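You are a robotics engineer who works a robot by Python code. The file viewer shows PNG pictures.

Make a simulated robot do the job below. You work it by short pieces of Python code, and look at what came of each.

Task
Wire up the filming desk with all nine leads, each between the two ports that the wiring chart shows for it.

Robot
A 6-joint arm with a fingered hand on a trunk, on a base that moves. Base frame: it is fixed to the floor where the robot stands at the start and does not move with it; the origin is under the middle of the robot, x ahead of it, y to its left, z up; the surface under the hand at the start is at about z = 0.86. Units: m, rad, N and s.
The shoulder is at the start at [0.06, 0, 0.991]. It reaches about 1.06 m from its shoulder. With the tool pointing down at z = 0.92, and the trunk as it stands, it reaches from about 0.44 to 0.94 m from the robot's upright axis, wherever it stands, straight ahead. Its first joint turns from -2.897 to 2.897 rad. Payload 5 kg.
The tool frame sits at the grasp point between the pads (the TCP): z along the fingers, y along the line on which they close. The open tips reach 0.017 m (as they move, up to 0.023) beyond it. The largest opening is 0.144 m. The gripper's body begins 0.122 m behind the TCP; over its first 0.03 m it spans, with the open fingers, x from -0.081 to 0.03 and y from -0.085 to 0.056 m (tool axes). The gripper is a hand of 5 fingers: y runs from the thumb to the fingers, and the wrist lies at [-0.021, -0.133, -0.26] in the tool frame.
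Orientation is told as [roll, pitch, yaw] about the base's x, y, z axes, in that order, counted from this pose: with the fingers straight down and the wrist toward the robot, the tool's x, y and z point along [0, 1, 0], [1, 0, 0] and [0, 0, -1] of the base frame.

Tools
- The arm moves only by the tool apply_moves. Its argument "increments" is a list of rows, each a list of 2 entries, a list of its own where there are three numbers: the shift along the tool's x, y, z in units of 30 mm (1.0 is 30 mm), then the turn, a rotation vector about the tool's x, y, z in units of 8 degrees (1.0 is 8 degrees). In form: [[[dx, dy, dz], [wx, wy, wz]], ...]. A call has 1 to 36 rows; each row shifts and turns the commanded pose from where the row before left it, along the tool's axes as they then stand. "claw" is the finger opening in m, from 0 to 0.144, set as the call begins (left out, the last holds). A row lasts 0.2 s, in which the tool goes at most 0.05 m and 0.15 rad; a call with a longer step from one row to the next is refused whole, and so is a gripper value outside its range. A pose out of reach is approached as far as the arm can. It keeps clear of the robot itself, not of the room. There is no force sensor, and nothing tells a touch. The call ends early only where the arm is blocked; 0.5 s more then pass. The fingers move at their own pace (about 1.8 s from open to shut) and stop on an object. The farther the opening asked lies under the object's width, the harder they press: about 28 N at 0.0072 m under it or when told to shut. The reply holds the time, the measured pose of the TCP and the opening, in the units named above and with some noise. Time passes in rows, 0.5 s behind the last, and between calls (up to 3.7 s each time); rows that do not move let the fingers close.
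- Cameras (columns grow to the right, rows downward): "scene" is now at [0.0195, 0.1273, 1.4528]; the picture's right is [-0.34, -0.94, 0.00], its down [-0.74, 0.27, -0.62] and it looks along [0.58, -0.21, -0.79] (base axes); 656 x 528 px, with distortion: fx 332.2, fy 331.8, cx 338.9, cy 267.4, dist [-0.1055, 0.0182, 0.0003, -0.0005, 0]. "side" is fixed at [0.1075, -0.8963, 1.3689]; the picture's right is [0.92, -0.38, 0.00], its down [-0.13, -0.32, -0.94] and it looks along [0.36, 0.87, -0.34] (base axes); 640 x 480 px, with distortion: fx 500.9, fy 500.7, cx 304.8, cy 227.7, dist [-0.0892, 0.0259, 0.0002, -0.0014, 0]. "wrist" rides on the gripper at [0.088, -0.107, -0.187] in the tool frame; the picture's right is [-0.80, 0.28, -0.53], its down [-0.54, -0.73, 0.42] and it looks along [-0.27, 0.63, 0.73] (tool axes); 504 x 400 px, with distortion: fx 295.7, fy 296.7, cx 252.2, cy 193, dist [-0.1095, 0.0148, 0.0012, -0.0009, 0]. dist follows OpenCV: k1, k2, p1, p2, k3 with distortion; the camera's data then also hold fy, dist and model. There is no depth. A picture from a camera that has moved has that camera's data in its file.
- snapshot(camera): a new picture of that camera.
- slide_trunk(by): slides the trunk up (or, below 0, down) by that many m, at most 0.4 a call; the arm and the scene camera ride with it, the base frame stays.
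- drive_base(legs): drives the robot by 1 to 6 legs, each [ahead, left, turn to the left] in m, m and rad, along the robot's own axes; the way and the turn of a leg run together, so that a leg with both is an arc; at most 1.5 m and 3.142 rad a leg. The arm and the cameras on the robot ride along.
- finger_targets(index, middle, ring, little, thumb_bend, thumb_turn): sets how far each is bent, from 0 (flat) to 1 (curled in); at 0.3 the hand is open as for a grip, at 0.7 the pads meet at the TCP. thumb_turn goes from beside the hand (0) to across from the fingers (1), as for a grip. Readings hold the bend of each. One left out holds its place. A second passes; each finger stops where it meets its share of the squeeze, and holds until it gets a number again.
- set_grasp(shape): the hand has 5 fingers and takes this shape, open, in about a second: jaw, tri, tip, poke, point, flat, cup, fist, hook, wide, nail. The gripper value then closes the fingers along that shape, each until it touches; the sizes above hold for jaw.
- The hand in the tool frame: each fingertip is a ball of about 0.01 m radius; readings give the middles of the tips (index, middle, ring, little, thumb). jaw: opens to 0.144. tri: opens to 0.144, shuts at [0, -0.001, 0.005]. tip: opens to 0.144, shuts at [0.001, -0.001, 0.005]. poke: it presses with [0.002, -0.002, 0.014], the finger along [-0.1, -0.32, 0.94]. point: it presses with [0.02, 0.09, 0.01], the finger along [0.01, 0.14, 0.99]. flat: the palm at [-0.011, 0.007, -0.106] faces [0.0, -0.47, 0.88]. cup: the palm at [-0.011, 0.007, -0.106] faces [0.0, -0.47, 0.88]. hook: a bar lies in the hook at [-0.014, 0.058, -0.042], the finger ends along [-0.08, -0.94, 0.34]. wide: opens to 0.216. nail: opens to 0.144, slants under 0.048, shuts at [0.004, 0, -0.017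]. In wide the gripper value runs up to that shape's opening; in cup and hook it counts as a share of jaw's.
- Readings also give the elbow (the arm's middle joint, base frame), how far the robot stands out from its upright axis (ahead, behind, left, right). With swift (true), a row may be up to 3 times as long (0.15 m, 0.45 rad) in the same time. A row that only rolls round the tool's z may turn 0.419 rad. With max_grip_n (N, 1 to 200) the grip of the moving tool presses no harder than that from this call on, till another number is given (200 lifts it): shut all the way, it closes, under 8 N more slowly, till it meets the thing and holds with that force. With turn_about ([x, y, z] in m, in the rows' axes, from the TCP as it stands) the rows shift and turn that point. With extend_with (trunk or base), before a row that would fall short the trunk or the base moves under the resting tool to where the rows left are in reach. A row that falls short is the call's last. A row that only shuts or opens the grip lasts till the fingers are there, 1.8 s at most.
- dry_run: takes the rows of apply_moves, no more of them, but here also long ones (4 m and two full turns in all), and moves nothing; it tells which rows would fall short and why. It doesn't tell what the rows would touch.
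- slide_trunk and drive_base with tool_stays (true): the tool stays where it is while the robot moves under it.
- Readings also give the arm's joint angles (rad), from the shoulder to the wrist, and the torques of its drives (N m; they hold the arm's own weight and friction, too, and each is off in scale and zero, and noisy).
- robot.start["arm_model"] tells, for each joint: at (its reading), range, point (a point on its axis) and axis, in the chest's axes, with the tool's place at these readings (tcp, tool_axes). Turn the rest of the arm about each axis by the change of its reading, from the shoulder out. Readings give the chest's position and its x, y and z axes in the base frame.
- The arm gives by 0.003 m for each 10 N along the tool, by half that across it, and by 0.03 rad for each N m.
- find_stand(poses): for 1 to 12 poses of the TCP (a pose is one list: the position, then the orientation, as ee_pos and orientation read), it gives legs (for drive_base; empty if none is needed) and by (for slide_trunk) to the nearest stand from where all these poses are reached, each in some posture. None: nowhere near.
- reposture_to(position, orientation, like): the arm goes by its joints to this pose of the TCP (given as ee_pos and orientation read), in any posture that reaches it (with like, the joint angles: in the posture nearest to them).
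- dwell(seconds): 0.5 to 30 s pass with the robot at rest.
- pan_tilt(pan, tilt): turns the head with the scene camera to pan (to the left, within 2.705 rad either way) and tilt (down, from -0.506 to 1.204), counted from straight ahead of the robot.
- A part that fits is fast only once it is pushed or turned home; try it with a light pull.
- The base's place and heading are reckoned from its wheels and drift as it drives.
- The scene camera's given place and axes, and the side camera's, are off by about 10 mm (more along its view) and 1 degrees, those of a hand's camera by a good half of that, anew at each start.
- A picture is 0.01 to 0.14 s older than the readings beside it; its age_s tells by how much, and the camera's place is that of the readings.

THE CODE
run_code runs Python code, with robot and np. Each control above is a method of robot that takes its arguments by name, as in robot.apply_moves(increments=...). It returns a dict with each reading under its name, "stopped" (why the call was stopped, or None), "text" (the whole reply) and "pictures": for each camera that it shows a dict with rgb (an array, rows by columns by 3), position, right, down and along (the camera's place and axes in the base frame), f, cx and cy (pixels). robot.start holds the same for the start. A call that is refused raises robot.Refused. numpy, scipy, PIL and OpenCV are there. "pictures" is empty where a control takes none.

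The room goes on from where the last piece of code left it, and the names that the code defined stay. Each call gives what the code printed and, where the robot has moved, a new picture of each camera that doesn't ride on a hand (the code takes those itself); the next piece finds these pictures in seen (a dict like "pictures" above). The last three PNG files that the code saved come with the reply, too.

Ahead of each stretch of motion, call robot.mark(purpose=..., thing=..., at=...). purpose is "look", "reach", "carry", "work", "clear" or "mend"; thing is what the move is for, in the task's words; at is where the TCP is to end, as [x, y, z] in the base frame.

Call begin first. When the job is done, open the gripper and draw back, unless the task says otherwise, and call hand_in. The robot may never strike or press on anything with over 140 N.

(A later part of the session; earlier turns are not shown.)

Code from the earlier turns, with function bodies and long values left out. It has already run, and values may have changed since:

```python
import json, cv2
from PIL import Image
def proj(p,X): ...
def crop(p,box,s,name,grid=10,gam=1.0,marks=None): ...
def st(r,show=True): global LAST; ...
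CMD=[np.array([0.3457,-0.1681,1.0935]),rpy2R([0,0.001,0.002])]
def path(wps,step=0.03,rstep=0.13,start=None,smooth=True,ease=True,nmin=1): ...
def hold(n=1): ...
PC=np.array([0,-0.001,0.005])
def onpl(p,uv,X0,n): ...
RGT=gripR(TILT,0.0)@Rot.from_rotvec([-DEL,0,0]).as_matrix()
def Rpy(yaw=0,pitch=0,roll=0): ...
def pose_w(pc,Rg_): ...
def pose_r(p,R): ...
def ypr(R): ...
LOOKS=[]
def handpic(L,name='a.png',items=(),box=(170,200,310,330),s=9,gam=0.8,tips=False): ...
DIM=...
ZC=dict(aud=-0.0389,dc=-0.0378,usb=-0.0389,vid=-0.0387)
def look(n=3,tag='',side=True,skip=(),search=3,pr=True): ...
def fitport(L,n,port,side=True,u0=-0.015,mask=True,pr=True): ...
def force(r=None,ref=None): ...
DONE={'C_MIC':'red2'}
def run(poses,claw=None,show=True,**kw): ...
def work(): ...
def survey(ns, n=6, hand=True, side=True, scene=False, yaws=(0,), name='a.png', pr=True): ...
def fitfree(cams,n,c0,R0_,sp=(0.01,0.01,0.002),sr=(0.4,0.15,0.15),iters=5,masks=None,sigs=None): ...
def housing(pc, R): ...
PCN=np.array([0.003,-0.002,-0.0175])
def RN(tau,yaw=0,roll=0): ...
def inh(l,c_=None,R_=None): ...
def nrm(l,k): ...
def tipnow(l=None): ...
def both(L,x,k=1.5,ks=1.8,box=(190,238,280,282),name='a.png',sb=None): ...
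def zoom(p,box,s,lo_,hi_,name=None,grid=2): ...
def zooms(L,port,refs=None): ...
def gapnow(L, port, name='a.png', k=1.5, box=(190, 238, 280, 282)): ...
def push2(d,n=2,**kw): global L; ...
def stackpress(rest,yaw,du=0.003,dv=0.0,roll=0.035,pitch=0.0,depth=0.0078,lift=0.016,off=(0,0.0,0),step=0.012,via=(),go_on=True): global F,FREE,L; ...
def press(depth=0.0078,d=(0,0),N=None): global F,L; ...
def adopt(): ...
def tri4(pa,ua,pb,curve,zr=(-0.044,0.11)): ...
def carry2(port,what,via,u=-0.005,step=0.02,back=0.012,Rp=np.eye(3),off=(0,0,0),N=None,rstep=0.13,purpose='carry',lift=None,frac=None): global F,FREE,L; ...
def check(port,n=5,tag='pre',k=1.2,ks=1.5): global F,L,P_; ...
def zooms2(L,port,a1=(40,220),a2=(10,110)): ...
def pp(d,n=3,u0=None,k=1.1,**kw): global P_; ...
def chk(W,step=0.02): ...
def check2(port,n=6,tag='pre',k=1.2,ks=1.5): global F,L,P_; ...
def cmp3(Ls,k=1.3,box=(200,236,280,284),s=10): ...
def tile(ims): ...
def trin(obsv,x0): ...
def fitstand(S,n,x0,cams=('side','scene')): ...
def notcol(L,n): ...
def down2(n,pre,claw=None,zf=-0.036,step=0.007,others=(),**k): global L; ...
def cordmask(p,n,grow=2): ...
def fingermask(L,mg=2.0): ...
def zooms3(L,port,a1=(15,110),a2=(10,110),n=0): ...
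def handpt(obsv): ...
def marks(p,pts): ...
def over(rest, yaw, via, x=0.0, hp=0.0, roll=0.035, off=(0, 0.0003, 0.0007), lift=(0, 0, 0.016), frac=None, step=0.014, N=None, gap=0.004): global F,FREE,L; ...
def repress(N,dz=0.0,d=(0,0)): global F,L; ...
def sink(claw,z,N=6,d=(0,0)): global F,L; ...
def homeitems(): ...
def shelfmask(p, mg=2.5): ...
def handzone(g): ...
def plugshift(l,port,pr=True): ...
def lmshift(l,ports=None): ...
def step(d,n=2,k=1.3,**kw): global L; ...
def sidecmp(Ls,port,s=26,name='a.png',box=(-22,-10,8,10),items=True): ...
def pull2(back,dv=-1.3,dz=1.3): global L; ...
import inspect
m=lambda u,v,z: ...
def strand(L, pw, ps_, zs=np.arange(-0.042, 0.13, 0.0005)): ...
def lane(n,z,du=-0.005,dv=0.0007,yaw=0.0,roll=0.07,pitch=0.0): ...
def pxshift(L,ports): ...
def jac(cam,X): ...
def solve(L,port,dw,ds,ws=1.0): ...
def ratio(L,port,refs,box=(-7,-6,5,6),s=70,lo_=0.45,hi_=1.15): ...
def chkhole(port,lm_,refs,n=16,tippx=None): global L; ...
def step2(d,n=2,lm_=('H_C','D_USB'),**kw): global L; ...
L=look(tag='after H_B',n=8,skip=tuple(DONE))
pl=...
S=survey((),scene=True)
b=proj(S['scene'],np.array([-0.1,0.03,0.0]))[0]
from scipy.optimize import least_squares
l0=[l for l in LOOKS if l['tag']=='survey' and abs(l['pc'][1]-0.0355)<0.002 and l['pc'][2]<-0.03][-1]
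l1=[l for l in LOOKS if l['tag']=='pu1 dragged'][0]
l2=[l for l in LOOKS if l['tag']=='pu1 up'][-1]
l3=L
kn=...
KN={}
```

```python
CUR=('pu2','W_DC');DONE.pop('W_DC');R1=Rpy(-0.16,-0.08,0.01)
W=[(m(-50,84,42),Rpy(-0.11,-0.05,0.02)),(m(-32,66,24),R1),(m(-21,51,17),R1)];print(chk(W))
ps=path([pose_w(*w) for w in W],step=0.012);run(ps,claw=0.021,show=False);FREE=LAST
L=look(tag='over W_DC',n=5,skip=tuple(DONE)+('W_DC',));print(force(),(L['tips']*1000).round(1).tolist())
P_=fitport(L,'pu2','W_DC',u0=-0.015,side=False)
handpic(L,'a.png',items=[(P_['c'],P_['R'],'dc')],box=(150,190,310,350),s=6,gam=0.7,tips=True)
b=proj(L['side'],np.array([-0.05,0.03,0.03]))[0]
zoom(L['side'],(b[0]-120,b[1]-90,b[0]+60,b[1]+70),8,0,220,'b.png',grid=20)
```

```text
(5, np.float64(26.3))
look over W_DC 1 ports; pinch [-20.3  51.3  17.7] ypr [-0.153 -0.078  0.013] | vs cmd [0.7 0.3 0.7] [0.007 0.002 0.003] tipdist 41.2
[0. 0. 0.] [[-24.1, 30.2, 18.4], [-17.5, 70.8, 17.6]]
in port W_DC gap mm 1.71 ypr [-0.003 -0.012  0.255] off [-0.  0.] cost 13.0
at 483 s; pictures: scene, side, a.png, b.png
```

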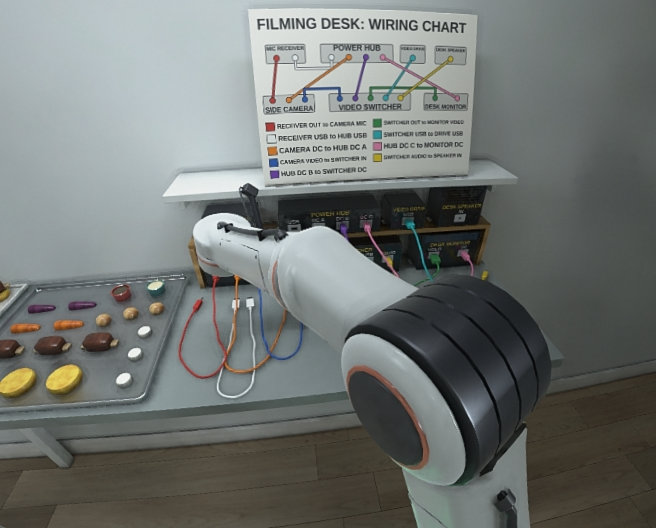

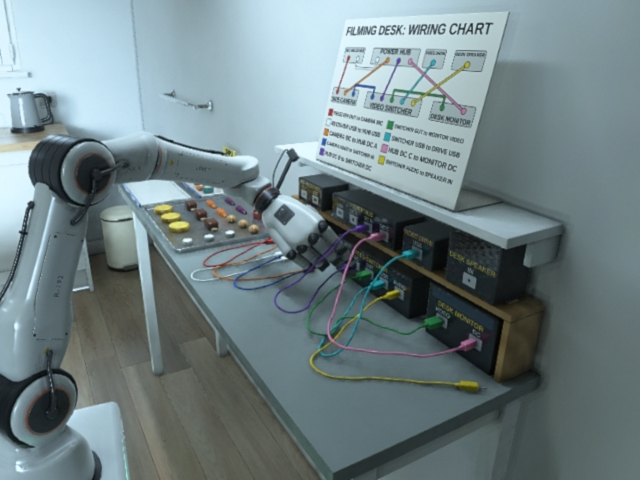

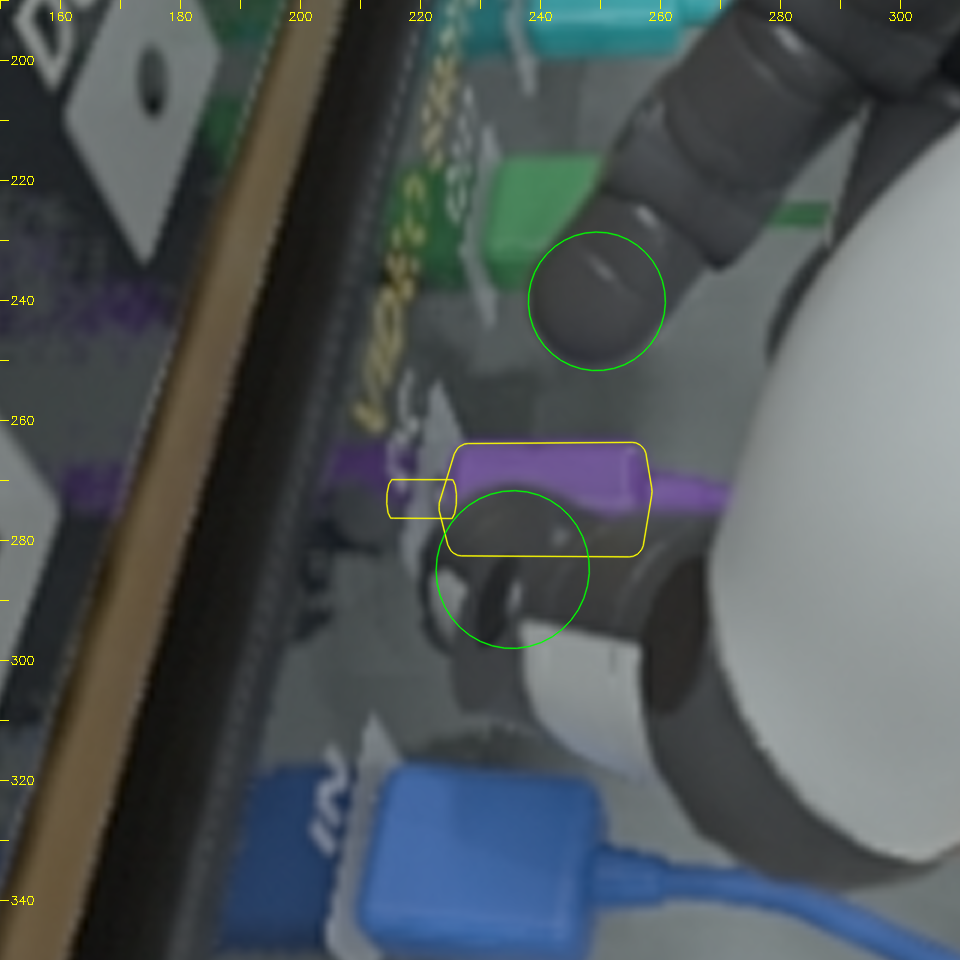

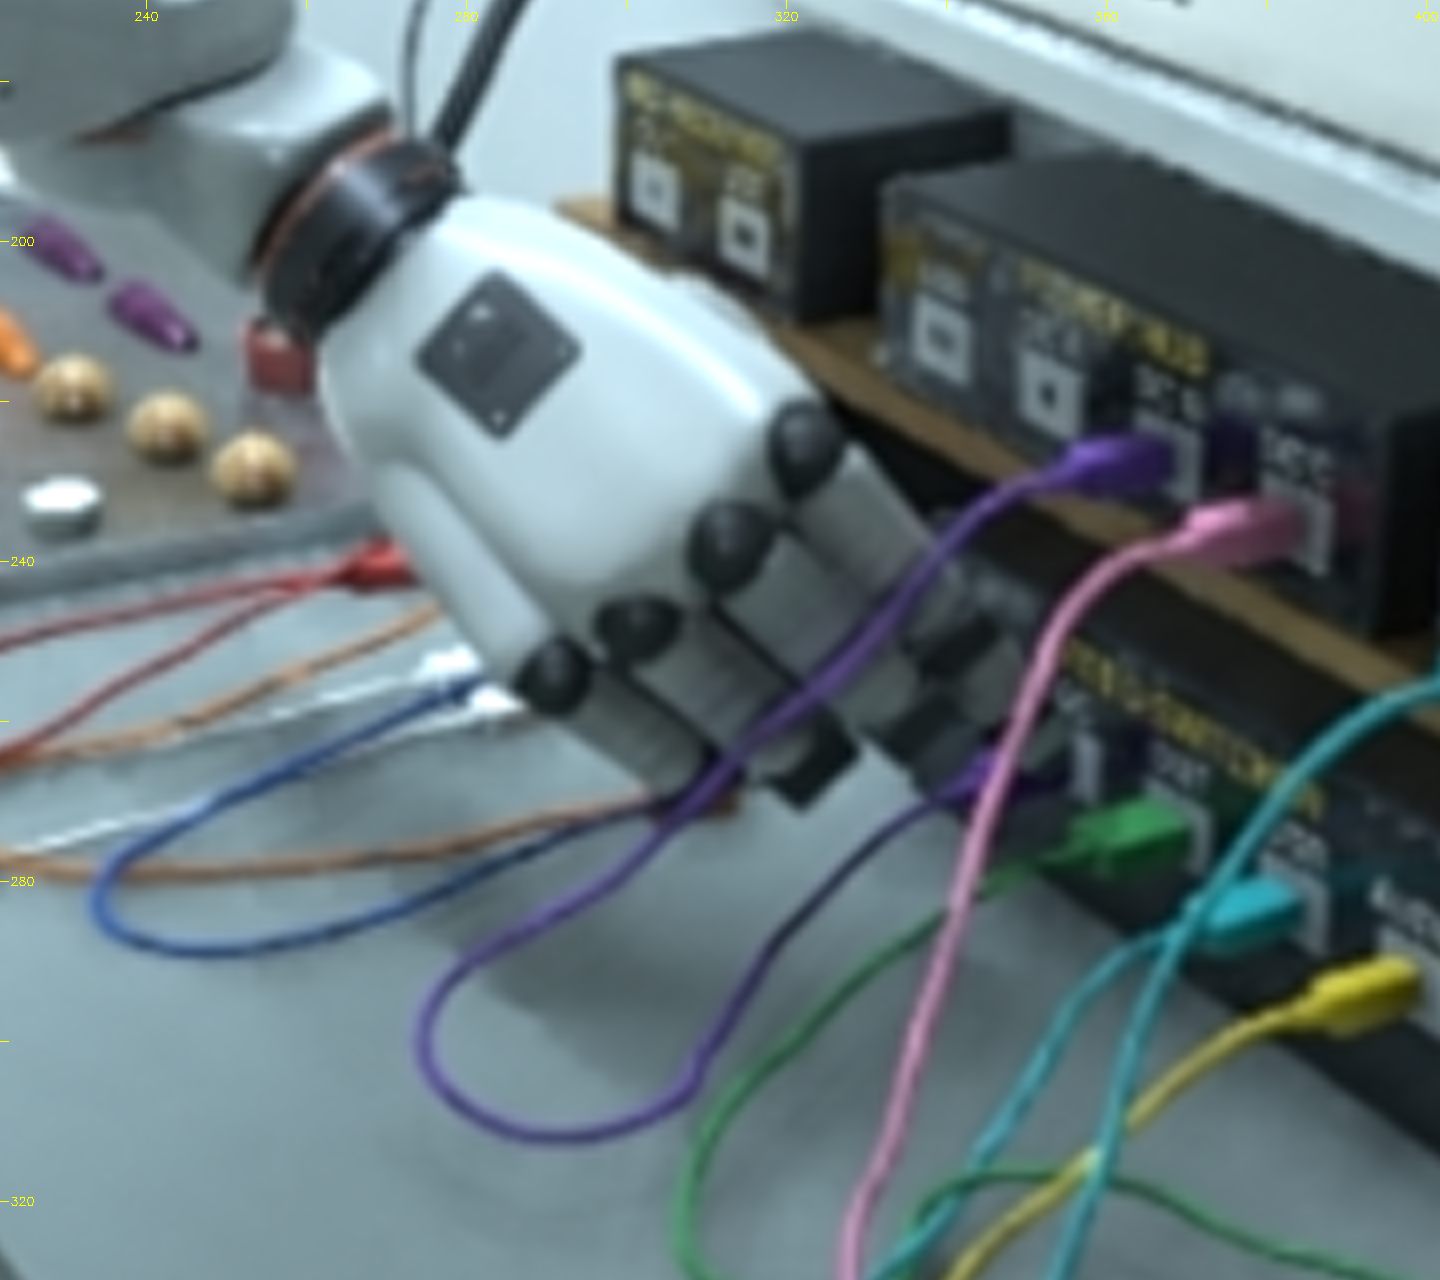

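```python
cp,cR=pose_r(*CMD)
run([pose_w(cp+np.array(d)/1000,cR) for d in[(0.3,-0.2,-4),(0.6,-0.4,-10),(0.8,-0.5,-15),(0.8,-0.5,-17.5)]],show=False)
L=look(tag='at W_DC',n=4,skip=tuple(DONE)+('W_DC',));print(force(),(L['tips']*1000).round(1).tolist())
if abs(L['tips'][:,1].mean()-0.05)<0.002 and abs(L['pc'][2])<0.002:
    run(hold(1),claw=0.0,max_grip_n=16,show=False)
    L=look(tag='shut W_DC',n=5,skip=tuple(DONE)+('W_DC',));print(force(),(L['tips']*1000).round(1).tolist())
P_=fitport(L,'pu2','W_DC',u0=-0.015,side=False)
handpic(L,'a.png',items=[(P_['c'],P_['R'],'dc')],box=(190,220,290,330),s=9,gam=0.7,tips=True)
```

```text
look at W_DC 3 ports; pinch [-20.1  50.5  -0.1] ypr [-0.153 -0.076  0.01 ] | vs cmd [ 0.1 -0.   0.4] [0.007 0.004 0.001] tipdist 41.2
[ 0.1 -0.2 -0.6] [[-23.9, 29.3, 0.6], [-17.3, 69.9, -0.3]]
look shut W_DC 3 ports; pinch [-20.6  50.7   0.2] ypr [-0.154 -0.075  0.011] | vs cmd [-0.4  0.2  0.7] [0.007 0.004 0.002] tipdist 28.8
[0.8 0.1 0. ] [[-22.1, 35.2, 2.0], [-18.2, 63.7, 0.4]]
in port W_DC gap mm 2.28 ypr [-0.016 -0.02  -0.076] off [ 0.3 -0.2] cost 38.6
at 486 s; pictures: scene, side, a.png
```

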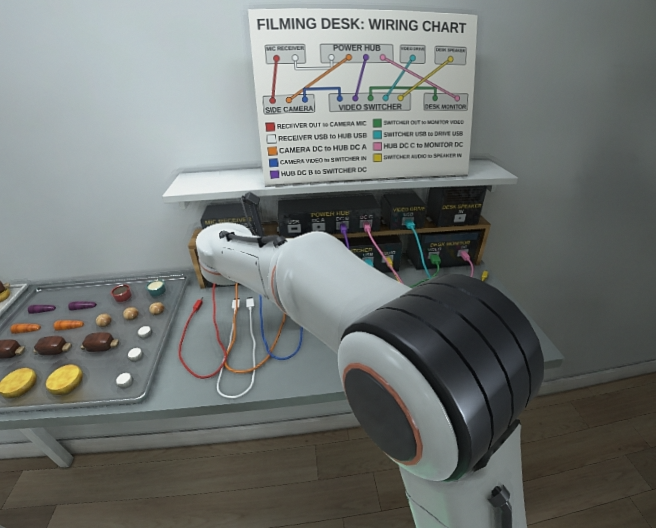

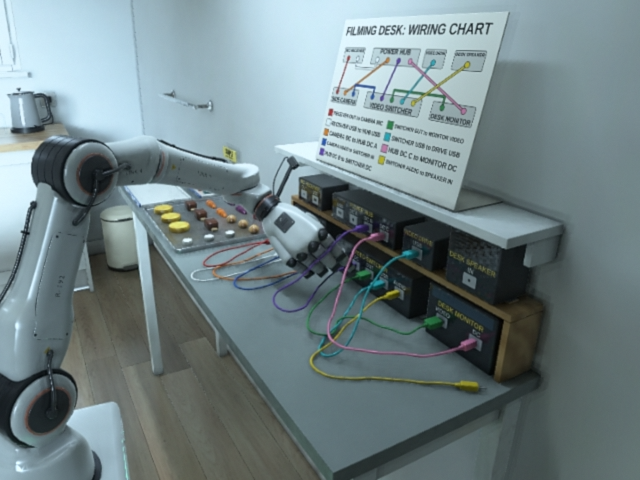

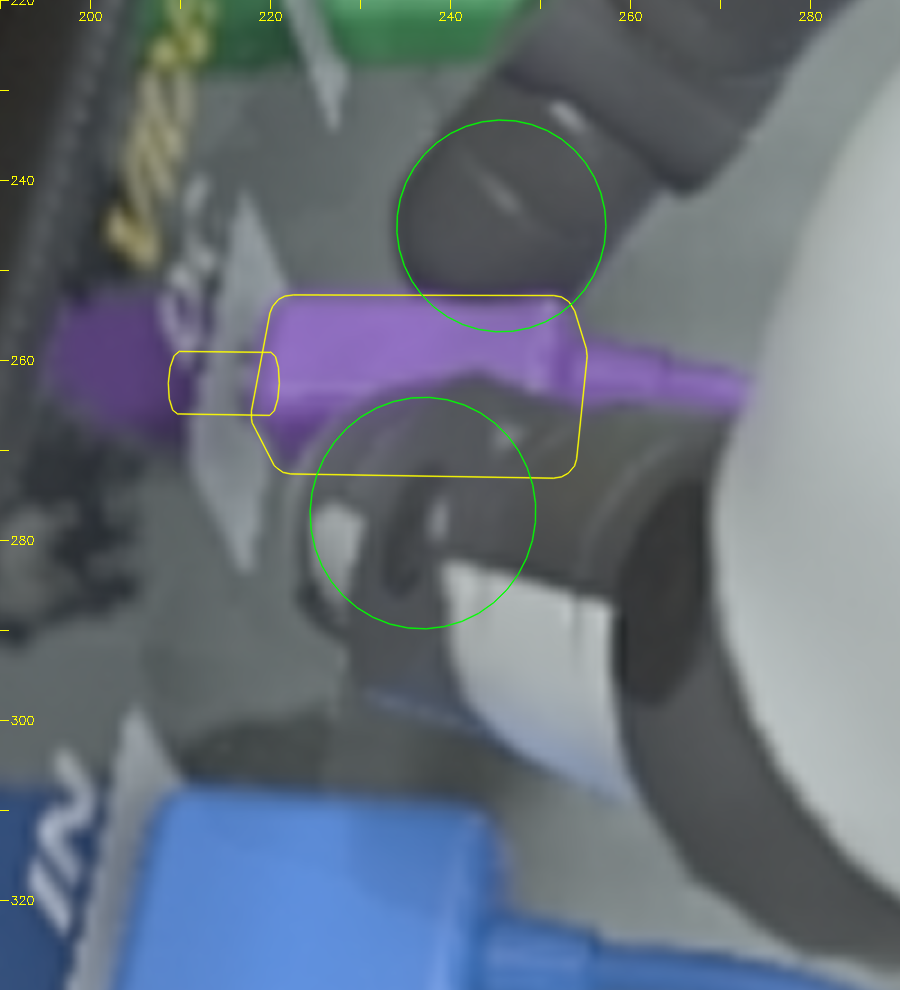

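```python
work();pp((9,0.9,-0.7),n=4,u0=-0.0135)
```

```text
look pu2 push 2 ports; pinch [-15.9  52.    1.2] ypr [-0.159 -0.075  0.012] | vs cmd [-4.7  0.6  2.4] [0.001 0.004 0.002] tipdist 27.8
['H_A', 'S_IN'] force [13.6  1.8 -4. ] cmd [-11.2  51.4  -1.2] read [-16.5  52.6   0.7] [0.0016, 0.0149, 0.0062] [-0.0009, -0.0126, 0.0033]
in port W_DC gap mm 0.19 ypr [-0.007 -0.017 -0.105] off [ 0.4 -0.3] cost 46.2
[-14.   50.5  -0.6] [[-17.4, 36.1, 2.2], [-15.3, 63.8, 1.3]]
at 487 s; pictures: scene, side, b.png
```

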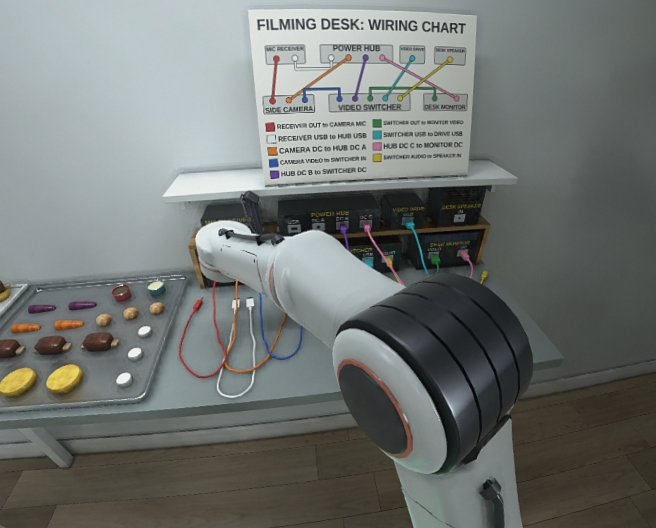

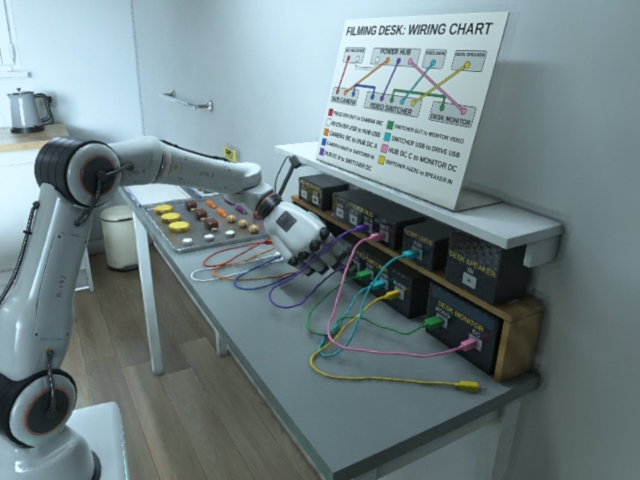

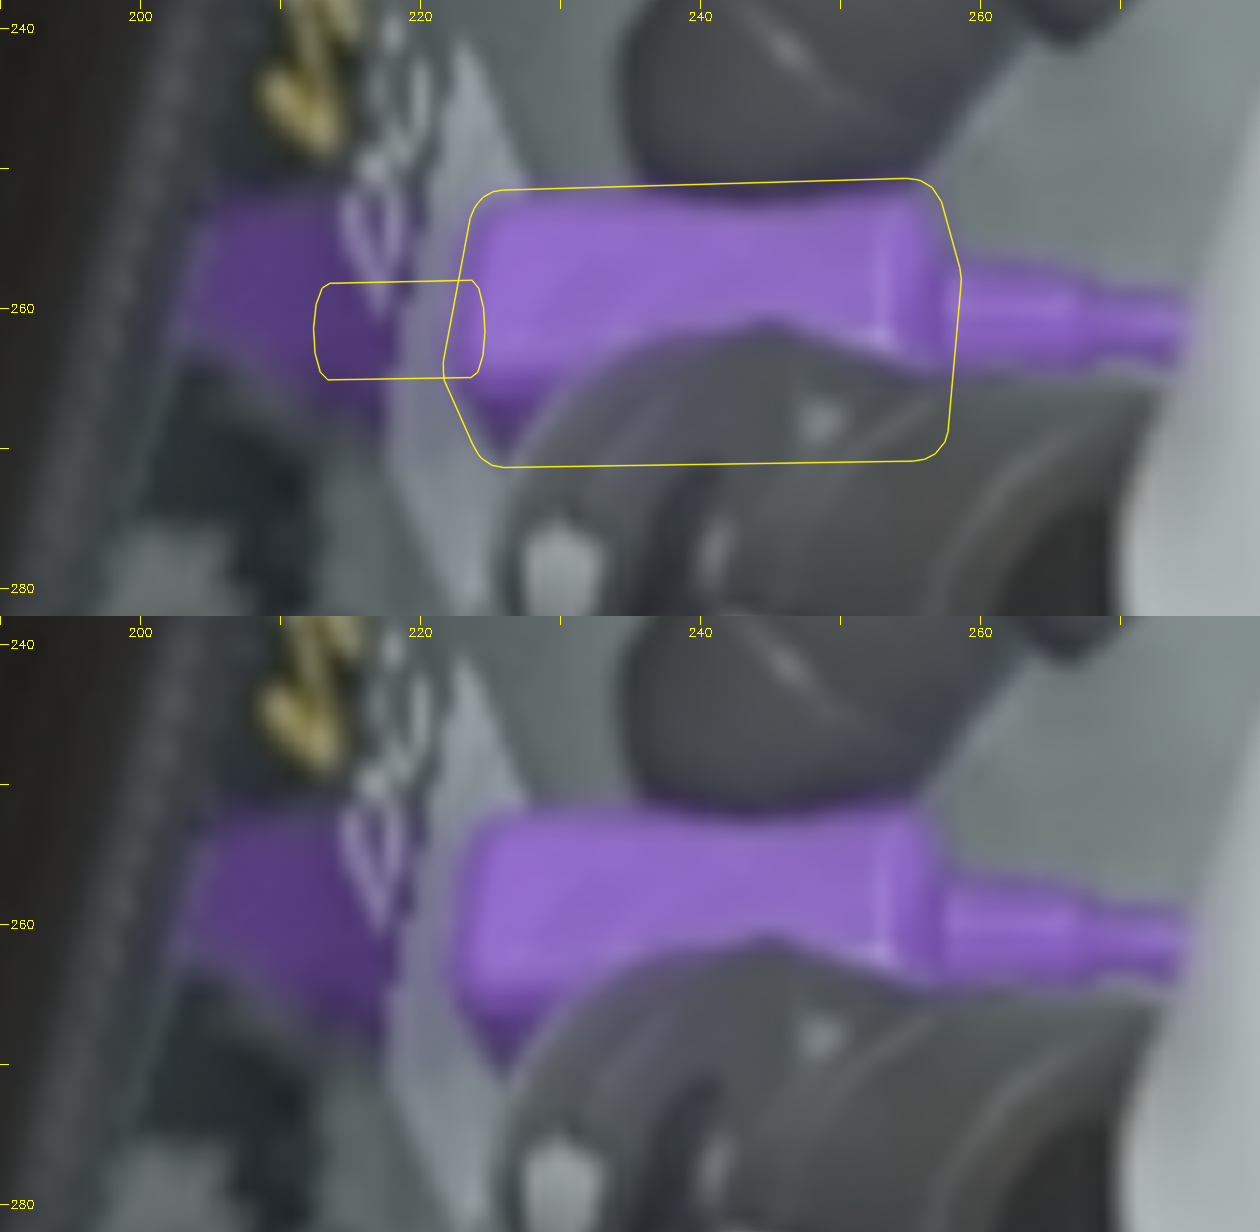

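```python
pull2(9,dv=-1.2,dz=1.2)
P_=fitport(L,'pu2','W_DC',u0=-0.014,side=False);gapnow(L,'W_DC','b.png',k=1.1)
S=survey((),scene=True)
b=proj(S['scene'],np.array([-0.12,0.22,-0.03]))[0];zoom(S['scene'],(b[0]-90,b[1]-70,b[0]+90,b[1]+90),8,0,255,'a.png',grid=20)
```

```text
look pu2 pull 3 ports; pinch [-17.8  50.7   0.2] ypr [-0.15  -0.078  0.01 ] | vs cmd [2.4 0.5 0.2] [0.01  0.002 0.   ] tipdist 29.1
force [-3.1 -2.8 -2.1] cmd [-20.2  50.2   0. ] [0.0025, 0.0145, 0.006] [0.0001, -0.0144, 0.0041]
in port W_DC gap mm 0.39 ypr [-0.013 -0.013 -0.124] off [ 0.3 -0.2] cost 51.3
at 488 s; pictures: scene, side, b.png, a.png
```

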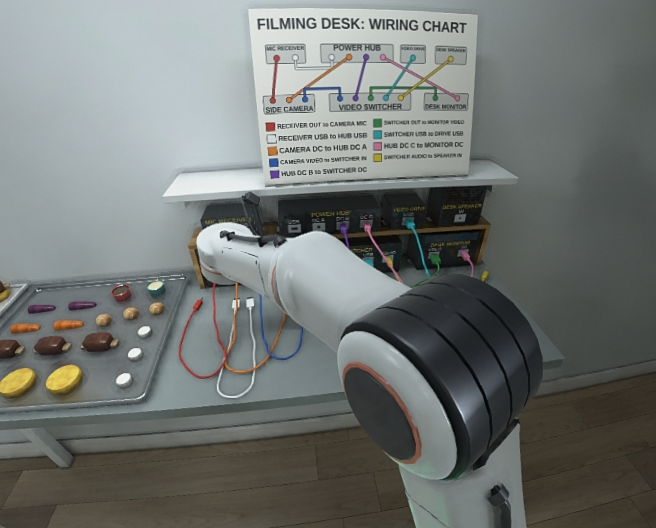

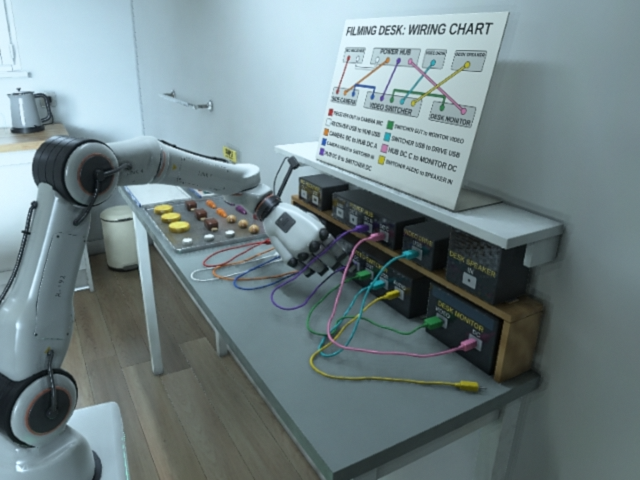

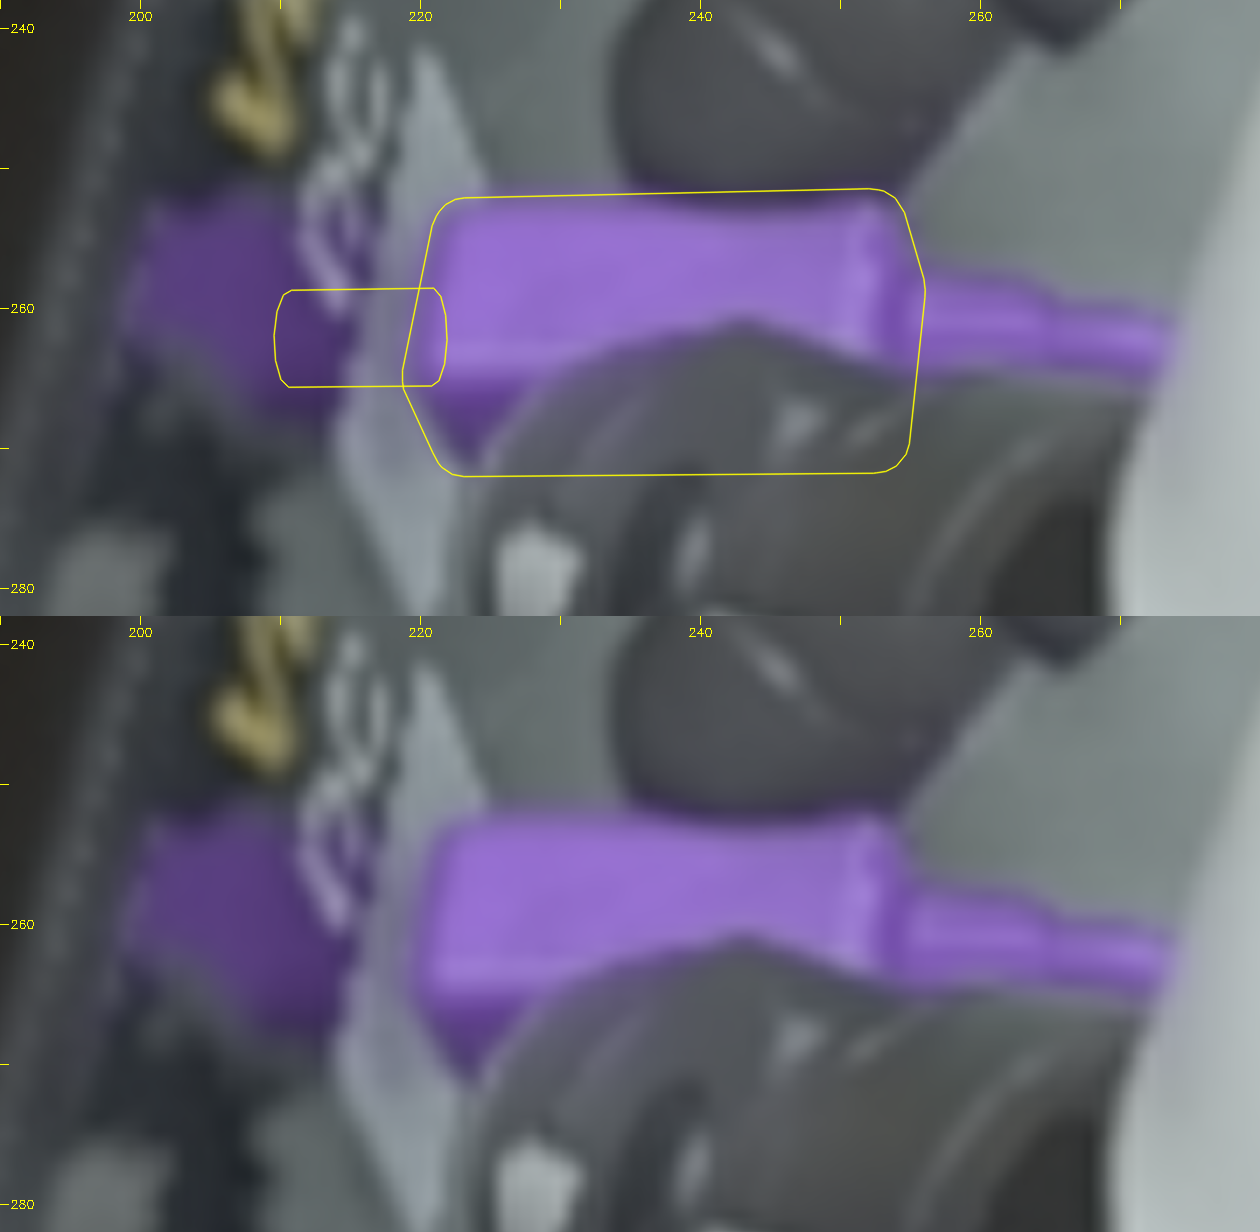

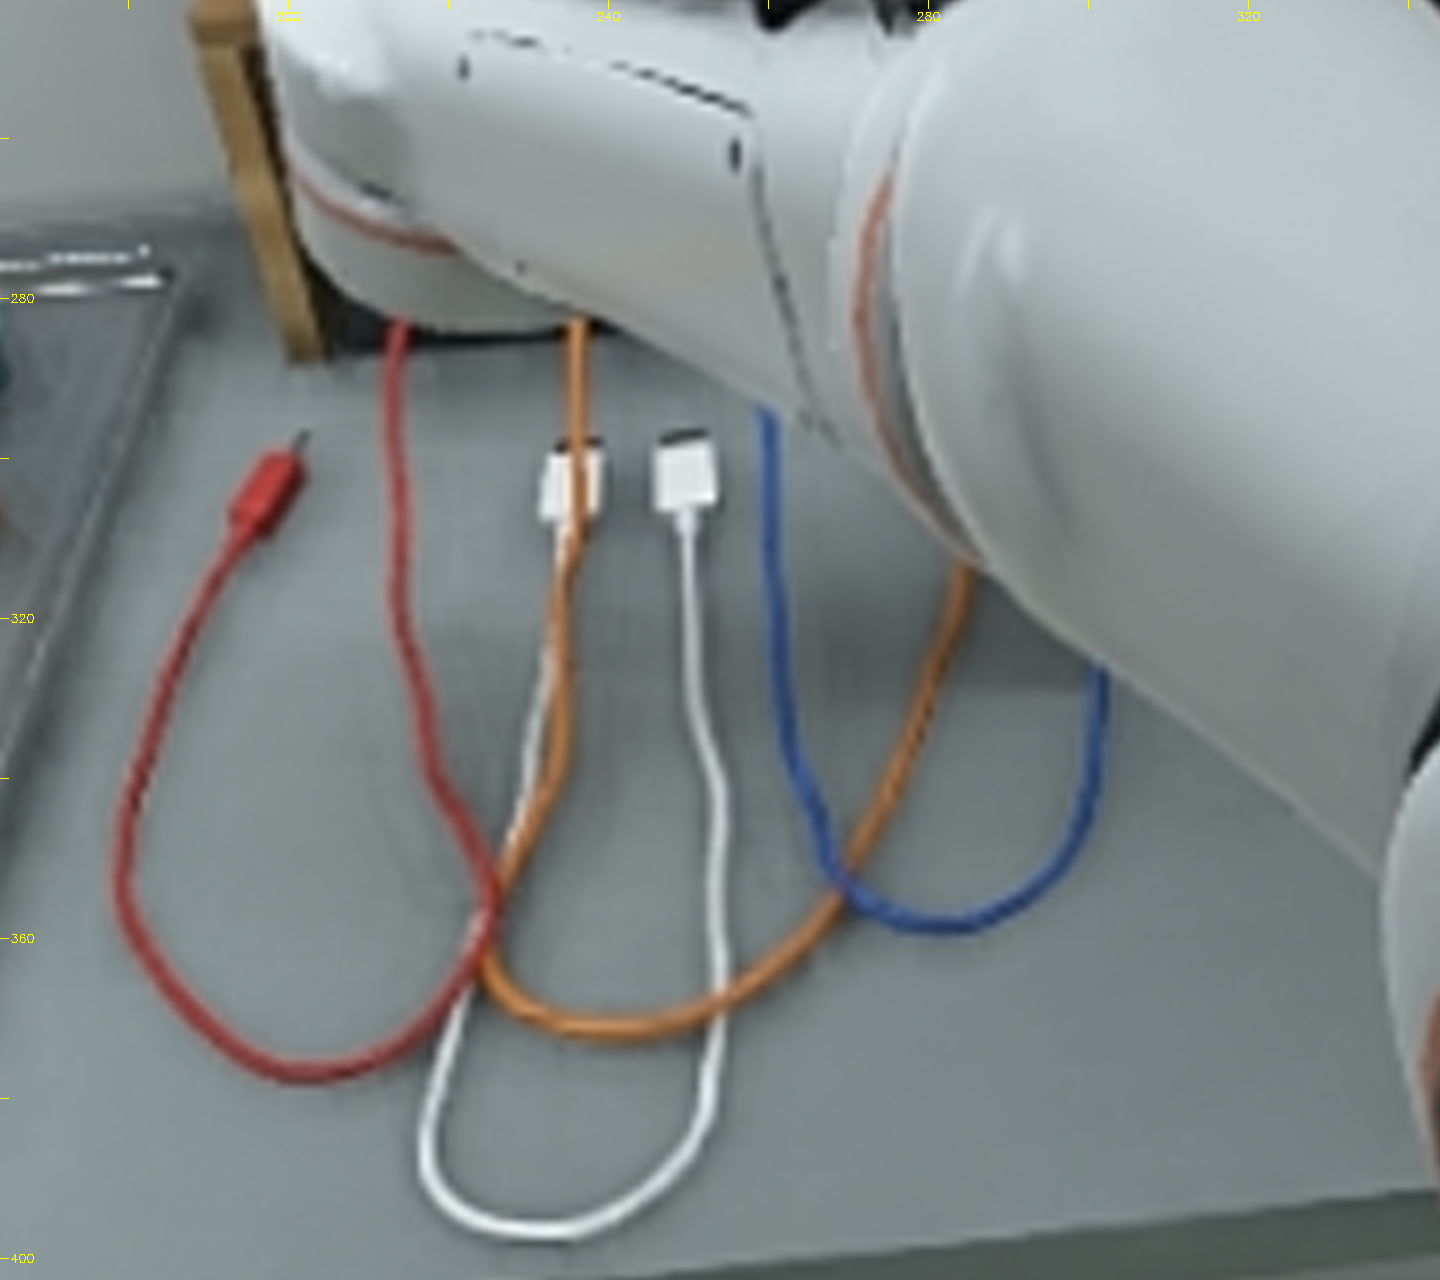

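```python
for i,l in enumerate(LOOKS):
    if l['tag'][:2]=='te' or 'nail' in l['tag']: print(i,l['tag'],(l['pc']*1000).round(0),ypr(l['R']).round(2),l['r']['gripper_width'],l['r']['fingertips'][0],l['r']['fingertips'][4])
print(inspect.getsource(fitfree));print(RN,PCN,DIM,ZC)
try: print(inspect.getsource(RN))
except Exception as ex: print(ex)
```

```text
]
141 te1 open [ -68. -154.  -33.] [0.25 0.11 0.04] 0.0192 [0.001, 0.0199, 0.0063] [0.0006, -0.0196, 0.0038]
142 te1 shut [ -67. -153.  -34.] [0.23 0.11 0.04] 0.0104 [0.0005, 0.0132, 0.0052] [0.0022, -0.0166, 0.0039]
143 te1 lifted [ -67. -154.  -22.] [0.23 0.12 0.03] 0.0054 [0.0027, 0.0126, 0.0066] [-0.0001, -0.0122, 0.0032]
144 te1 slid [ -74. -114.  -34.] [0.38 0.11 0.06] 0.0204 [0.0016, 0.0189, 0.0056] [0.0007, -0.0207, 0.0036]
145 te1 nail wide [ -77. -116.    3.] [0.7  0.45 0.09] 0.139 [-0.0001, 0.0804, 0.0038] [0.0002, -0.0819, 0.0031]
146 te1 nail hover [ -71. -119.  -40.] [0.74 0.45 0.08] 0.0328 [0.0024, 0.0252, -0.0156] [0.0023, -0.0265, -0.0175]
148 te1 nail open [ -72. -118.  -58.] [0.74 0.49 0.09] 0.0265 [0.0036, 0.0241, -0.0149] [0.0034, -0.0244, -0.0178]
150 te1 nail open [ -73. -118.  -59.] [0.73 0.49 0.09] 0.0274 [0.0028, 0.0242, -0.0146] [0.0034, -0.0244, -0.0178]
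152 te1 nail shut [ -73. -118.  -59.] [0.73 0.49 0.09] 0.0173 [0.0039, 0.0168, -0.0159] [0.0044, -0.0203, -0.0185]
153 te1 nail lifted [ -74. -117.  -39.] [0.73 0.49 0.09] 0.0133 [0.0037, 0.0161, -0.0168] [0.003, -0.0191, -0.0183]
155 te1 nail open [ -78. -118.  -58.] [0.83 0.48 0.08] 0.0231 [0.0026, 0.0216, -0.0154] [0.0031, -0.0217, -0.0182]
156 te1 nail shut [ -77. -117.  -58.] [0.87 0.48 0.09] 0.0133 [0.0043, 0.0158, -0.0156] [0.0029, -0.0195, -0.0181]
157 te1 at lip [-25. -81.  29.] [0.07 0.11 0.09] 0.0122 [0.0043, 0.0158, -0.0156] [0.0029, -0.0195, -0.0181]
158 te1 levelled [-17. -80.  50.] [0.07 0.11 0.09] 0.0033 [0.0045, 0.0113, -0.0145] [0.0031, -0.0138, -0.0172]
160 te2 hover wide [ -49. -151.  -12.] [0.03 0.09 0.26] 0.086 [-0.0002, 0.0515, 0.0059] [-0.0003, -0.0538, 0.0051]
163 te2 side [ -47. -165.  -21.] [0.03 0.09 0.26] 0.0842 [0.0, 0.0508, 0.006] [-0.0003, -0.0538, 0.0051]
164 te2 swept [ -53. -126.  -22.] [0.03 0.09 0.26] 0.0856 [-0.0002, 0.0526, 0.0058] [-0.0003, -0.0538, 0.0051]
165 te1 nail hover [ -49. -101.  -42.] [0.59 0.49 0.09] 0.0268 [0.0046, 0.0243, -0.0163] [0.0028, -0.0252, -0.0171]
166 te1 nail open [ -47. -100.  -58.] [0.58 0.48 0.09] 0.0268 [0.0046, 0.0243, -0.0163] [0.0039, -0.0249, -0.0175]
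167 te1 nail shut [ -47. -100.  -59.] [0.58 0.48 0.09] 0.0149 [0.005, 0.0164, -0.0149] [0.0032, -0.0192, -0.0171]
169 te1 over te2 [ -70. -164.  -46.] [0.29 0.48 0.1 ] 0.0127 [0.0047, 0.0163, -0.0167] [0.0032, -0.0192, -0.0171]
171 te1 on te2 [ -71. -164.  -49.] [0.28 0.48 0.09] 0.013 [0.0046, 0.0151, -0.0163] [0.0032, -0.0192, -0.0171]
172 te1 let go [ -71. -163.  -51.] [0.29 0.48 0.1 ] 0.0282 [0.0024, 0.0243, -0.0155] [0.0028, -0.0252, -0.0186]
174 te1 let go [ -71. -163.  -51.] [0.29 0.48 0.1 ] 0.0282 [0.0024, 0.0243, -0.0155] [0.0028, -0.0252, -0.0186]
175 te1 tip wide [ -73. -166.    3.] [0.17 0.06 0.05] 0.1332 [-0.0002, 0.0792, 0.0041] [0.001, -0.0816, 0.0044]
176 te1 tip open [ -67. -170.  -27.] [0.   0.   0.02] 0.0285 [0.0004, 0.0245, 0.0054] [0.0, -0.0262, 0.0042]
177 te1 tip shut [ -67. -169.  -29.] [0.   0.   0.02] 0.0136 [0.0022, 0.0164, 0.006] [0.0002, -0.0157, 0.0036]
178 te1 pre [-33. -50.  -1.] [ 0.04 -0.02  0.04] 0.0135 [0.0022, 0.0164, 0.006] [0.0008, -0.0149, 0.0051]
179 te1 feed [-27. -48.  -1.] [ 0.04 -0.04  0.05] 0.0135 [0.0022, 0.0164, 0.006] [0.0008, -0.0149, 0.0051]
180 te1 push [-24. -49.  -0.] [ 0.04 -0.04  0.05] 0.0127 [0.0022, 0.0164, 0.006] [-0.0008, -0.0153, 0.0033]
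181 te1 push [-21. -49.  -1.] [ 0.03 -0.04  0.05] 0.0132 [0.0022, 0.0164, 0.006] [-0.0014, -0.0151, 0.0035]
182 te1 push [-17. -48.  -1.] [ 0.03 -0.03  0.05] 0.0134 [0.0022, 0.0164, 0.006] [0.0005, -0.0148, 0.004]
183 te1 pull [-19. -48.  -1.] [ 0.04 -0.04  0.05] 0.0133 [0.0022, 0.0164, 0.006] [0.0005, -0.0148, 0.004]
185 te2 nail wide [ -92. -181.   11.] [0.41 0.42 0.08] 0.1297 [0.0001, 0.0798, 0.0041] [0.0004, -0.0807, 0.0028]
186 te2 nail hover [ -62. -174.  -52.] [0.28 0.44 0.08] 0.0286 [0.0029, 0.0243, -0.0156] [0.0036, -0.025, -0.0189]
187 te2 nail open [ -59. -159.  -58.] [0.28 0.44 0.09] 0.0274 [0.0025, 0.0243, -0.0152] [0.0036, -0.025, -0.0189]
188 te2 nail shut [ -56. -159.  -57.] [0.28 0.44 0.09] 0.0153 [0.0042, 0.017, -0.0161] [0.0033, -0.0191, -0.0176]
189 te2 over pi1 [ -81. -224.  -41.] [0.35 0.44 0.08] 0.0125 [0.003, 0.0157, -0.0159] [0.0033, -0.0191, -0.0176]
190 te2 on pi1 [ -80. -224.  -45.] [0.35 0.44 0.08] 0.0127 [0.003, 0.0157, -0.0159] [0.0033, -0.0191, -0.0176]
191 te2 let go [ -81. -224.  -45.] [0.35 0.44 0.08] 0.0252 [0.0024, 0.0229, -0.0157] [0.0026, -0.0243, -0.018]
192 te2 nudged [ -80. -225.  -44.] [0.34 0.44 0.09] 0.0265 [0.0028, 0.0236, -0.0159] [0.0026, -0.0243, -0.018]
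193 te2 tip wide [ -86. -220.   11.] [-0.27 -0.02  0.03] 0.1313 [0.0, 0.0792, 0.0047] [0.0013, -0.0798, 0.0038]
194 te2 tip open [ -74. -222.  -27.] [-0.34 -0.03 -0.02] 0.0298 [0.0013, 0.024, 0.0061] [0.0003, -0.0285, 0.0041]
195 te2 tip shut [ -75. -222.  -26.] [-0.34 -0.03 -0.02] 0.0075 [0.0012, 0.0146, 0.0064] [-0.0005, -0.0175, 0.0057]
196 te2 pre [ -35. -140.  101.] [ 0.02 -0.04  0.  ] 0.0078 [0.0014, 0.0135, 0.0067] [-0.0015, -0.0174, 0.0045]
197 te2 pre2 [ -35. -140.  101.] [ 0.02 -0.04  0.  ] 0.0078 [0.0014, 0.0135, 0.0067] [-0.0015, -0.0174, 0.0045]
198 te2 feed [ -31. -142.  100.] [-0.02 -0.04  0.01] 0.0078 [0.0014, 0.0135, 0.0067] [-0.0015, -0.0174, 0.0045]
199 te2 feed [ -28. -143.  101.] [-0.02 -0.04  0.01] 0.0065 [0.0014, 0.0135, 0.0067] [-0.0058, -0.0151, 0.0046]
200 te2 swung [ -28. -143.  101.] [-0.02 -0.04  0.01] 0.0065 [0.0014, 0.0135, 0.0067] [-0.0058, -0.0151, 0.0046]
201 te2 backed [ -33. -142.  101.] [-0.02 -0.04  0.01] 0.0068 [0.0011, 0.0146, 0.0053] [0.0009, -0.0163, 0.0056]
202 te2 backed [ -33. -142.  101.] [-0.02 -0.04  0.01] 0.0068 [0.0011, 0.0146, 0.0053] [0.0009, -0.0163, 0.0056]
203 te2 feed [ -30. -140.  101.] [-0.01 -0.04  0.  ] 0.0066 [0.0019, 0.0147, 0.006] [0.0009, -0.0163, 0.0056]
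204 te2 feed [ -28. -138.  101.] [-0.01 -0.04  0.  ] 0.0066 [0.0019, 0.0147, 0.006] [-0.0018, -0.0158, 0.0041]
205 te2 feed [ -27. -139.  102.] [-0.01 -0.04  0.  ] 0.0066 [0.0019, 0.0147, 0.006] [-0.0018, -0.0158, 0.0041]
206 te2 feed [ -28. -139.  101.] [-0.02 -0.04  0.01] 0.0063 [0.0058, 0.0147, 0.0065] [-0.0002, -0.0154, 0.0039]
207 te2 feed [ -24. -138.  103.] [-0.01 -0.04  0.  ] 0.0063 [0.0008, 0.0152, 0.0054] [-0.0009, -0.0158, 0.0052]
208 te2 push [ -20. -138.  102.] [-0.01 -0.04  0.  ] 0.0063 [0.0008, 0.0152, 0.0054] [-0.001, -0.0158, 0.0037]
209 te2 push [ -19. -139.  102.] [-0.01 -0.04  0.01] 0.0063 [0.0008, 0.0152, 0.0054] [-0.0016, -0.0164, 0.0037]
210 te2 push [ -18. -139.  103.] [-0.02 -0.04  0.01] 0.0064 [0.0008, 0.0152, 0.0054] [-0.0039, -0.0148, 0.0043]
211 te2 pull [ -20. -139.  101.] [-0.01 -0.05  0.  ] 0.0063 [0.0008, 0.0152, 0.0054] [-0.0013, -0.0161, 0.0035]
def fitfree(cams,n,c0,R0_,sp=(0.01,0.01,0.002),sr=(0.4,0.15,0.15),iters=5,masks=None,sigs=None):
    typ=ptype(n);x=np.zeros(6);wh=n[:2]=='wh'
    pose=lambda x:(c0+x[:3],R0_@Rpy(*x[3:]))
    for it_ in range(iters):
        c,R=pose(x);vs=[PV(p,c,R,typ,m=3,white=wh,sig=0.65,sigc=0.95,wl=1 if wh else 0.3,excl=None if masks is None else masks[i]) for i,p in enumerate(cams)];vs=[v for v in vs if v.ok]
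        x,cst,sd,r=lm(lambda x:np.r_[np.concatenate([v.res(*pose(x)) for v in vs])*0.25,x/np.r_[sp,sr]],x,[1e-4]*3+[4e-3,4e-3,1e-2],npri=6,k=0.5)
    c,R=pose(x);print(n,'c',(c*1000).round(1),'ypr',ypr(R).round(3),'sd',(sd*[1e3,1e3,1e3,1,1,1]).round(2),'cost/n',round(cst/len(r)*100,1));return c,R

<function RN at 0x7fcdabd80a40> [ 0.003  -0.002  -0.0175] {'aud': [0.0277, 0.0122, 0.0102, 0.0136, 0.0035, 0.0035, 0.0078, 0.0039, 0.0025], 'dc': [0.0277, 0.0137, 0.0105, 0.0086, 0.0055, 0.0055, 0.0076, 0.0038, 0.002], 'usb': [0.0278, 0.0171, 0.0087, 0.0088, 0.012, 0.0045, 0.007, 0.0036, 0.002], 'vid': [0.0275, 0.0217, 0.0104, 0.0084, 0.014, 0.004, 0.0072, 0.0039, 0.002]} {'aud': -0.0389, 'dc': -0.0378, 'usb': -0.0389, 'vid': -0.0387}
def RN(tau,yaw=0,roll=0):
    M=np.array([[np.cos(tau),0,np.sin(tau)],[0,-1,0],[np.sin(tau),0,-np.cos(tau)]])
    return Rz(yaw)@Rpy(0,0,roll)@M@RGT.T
at 488 s; pictures: none, as the robot has not moved
```

```python
ims=[];ims2=[]
for i in(186,187,189,191):
    l=LOOKS[i];pn=l['pc']+l['R']@RGT@(PCN-PC);print(i,l['tag'],(pn*1000).round(1),(l['tips']*1000).round(0).tolist(),l['r']['fingertips'],l['r']['bend'])
    b=proj(l['side'],pn)[0].round();ims.append(zoom(l['side'],(b[0]-70,b[1]-75,b[0]+45,b[1]+25),7,0,200,None,grid=10))
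    ims2.append(crop(l['cam'],(140,140,340,340),4,None,gam=0.7))
Image.fromarray(tile(ims)).save('a.png');Image.fromarray(tile(ims2)).save('b.png')
```

```text
186 te2 nail hover [ -65.7 -173.8  -29.5] [[-60.0, -199.0, -31.0], [-71.0, -151.0, -28.0]] [[0.0029, 0.0243, -0.0156], [-0.0124, -0.0046, -0.067], [-0.0346, -0.0098, -0.0786], [-0.0505, -0.0117, -0.0883], [0.0036, -0.025, -0.0189]] [0.71, 0.93, 0.95, 0.96, 0.48, 1.0]
187 te2 nail open [ -62.4 -158.9  -35.6] [[-56.0, -184.0, -38.0], [-67.0, -136.0, -34.0]] [[0.0025, 0.0243, -0.0152], [-0.0124, -0.0046, -0.067], [-0.0346, -0.0098, -0.0786], [-0.0505, -0.0117, -0.0883], [0.0036, -0.025, -0.0189]] [0.72, 0.93, 0.95, 0.96, 0.48, 1.0]
189 te2 over pi1 [ -84.2 -223.7  -18.7] [[-79.0, -241.0, -20.0], [-89.0, -207.0, -19.0]] [[0.003, 0.0157, -0.0159], [-0.0117, -0.0043, -0.0765], [-0.0362, -0.0083, -0.0878], [-0.0522, -0.0098, -0.0943], [0.0033, -0.0191, -0.0176]] [0.73, 0.98, 0.99, 1.0, 0.51, 1.0]
191 te2 let go [ -83.9 -223.8  -22.6] [[-77.0, -248.0, -25.0], [-91.0, -203.0, -22.0]] [[0.0024, 0.0229, -0.0157], [-0.0133, -0.0063, -0.0672], [-0.0355, -0.0098, -0.0798], [-0.0522, -0.0109, -0.0888], [0.0026, -0.0243, -0.018]] [0.72, 0.93, 0.95, 0.97, 0.48, 1.0]
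at 488 s; pictures: a.png, b.png
```

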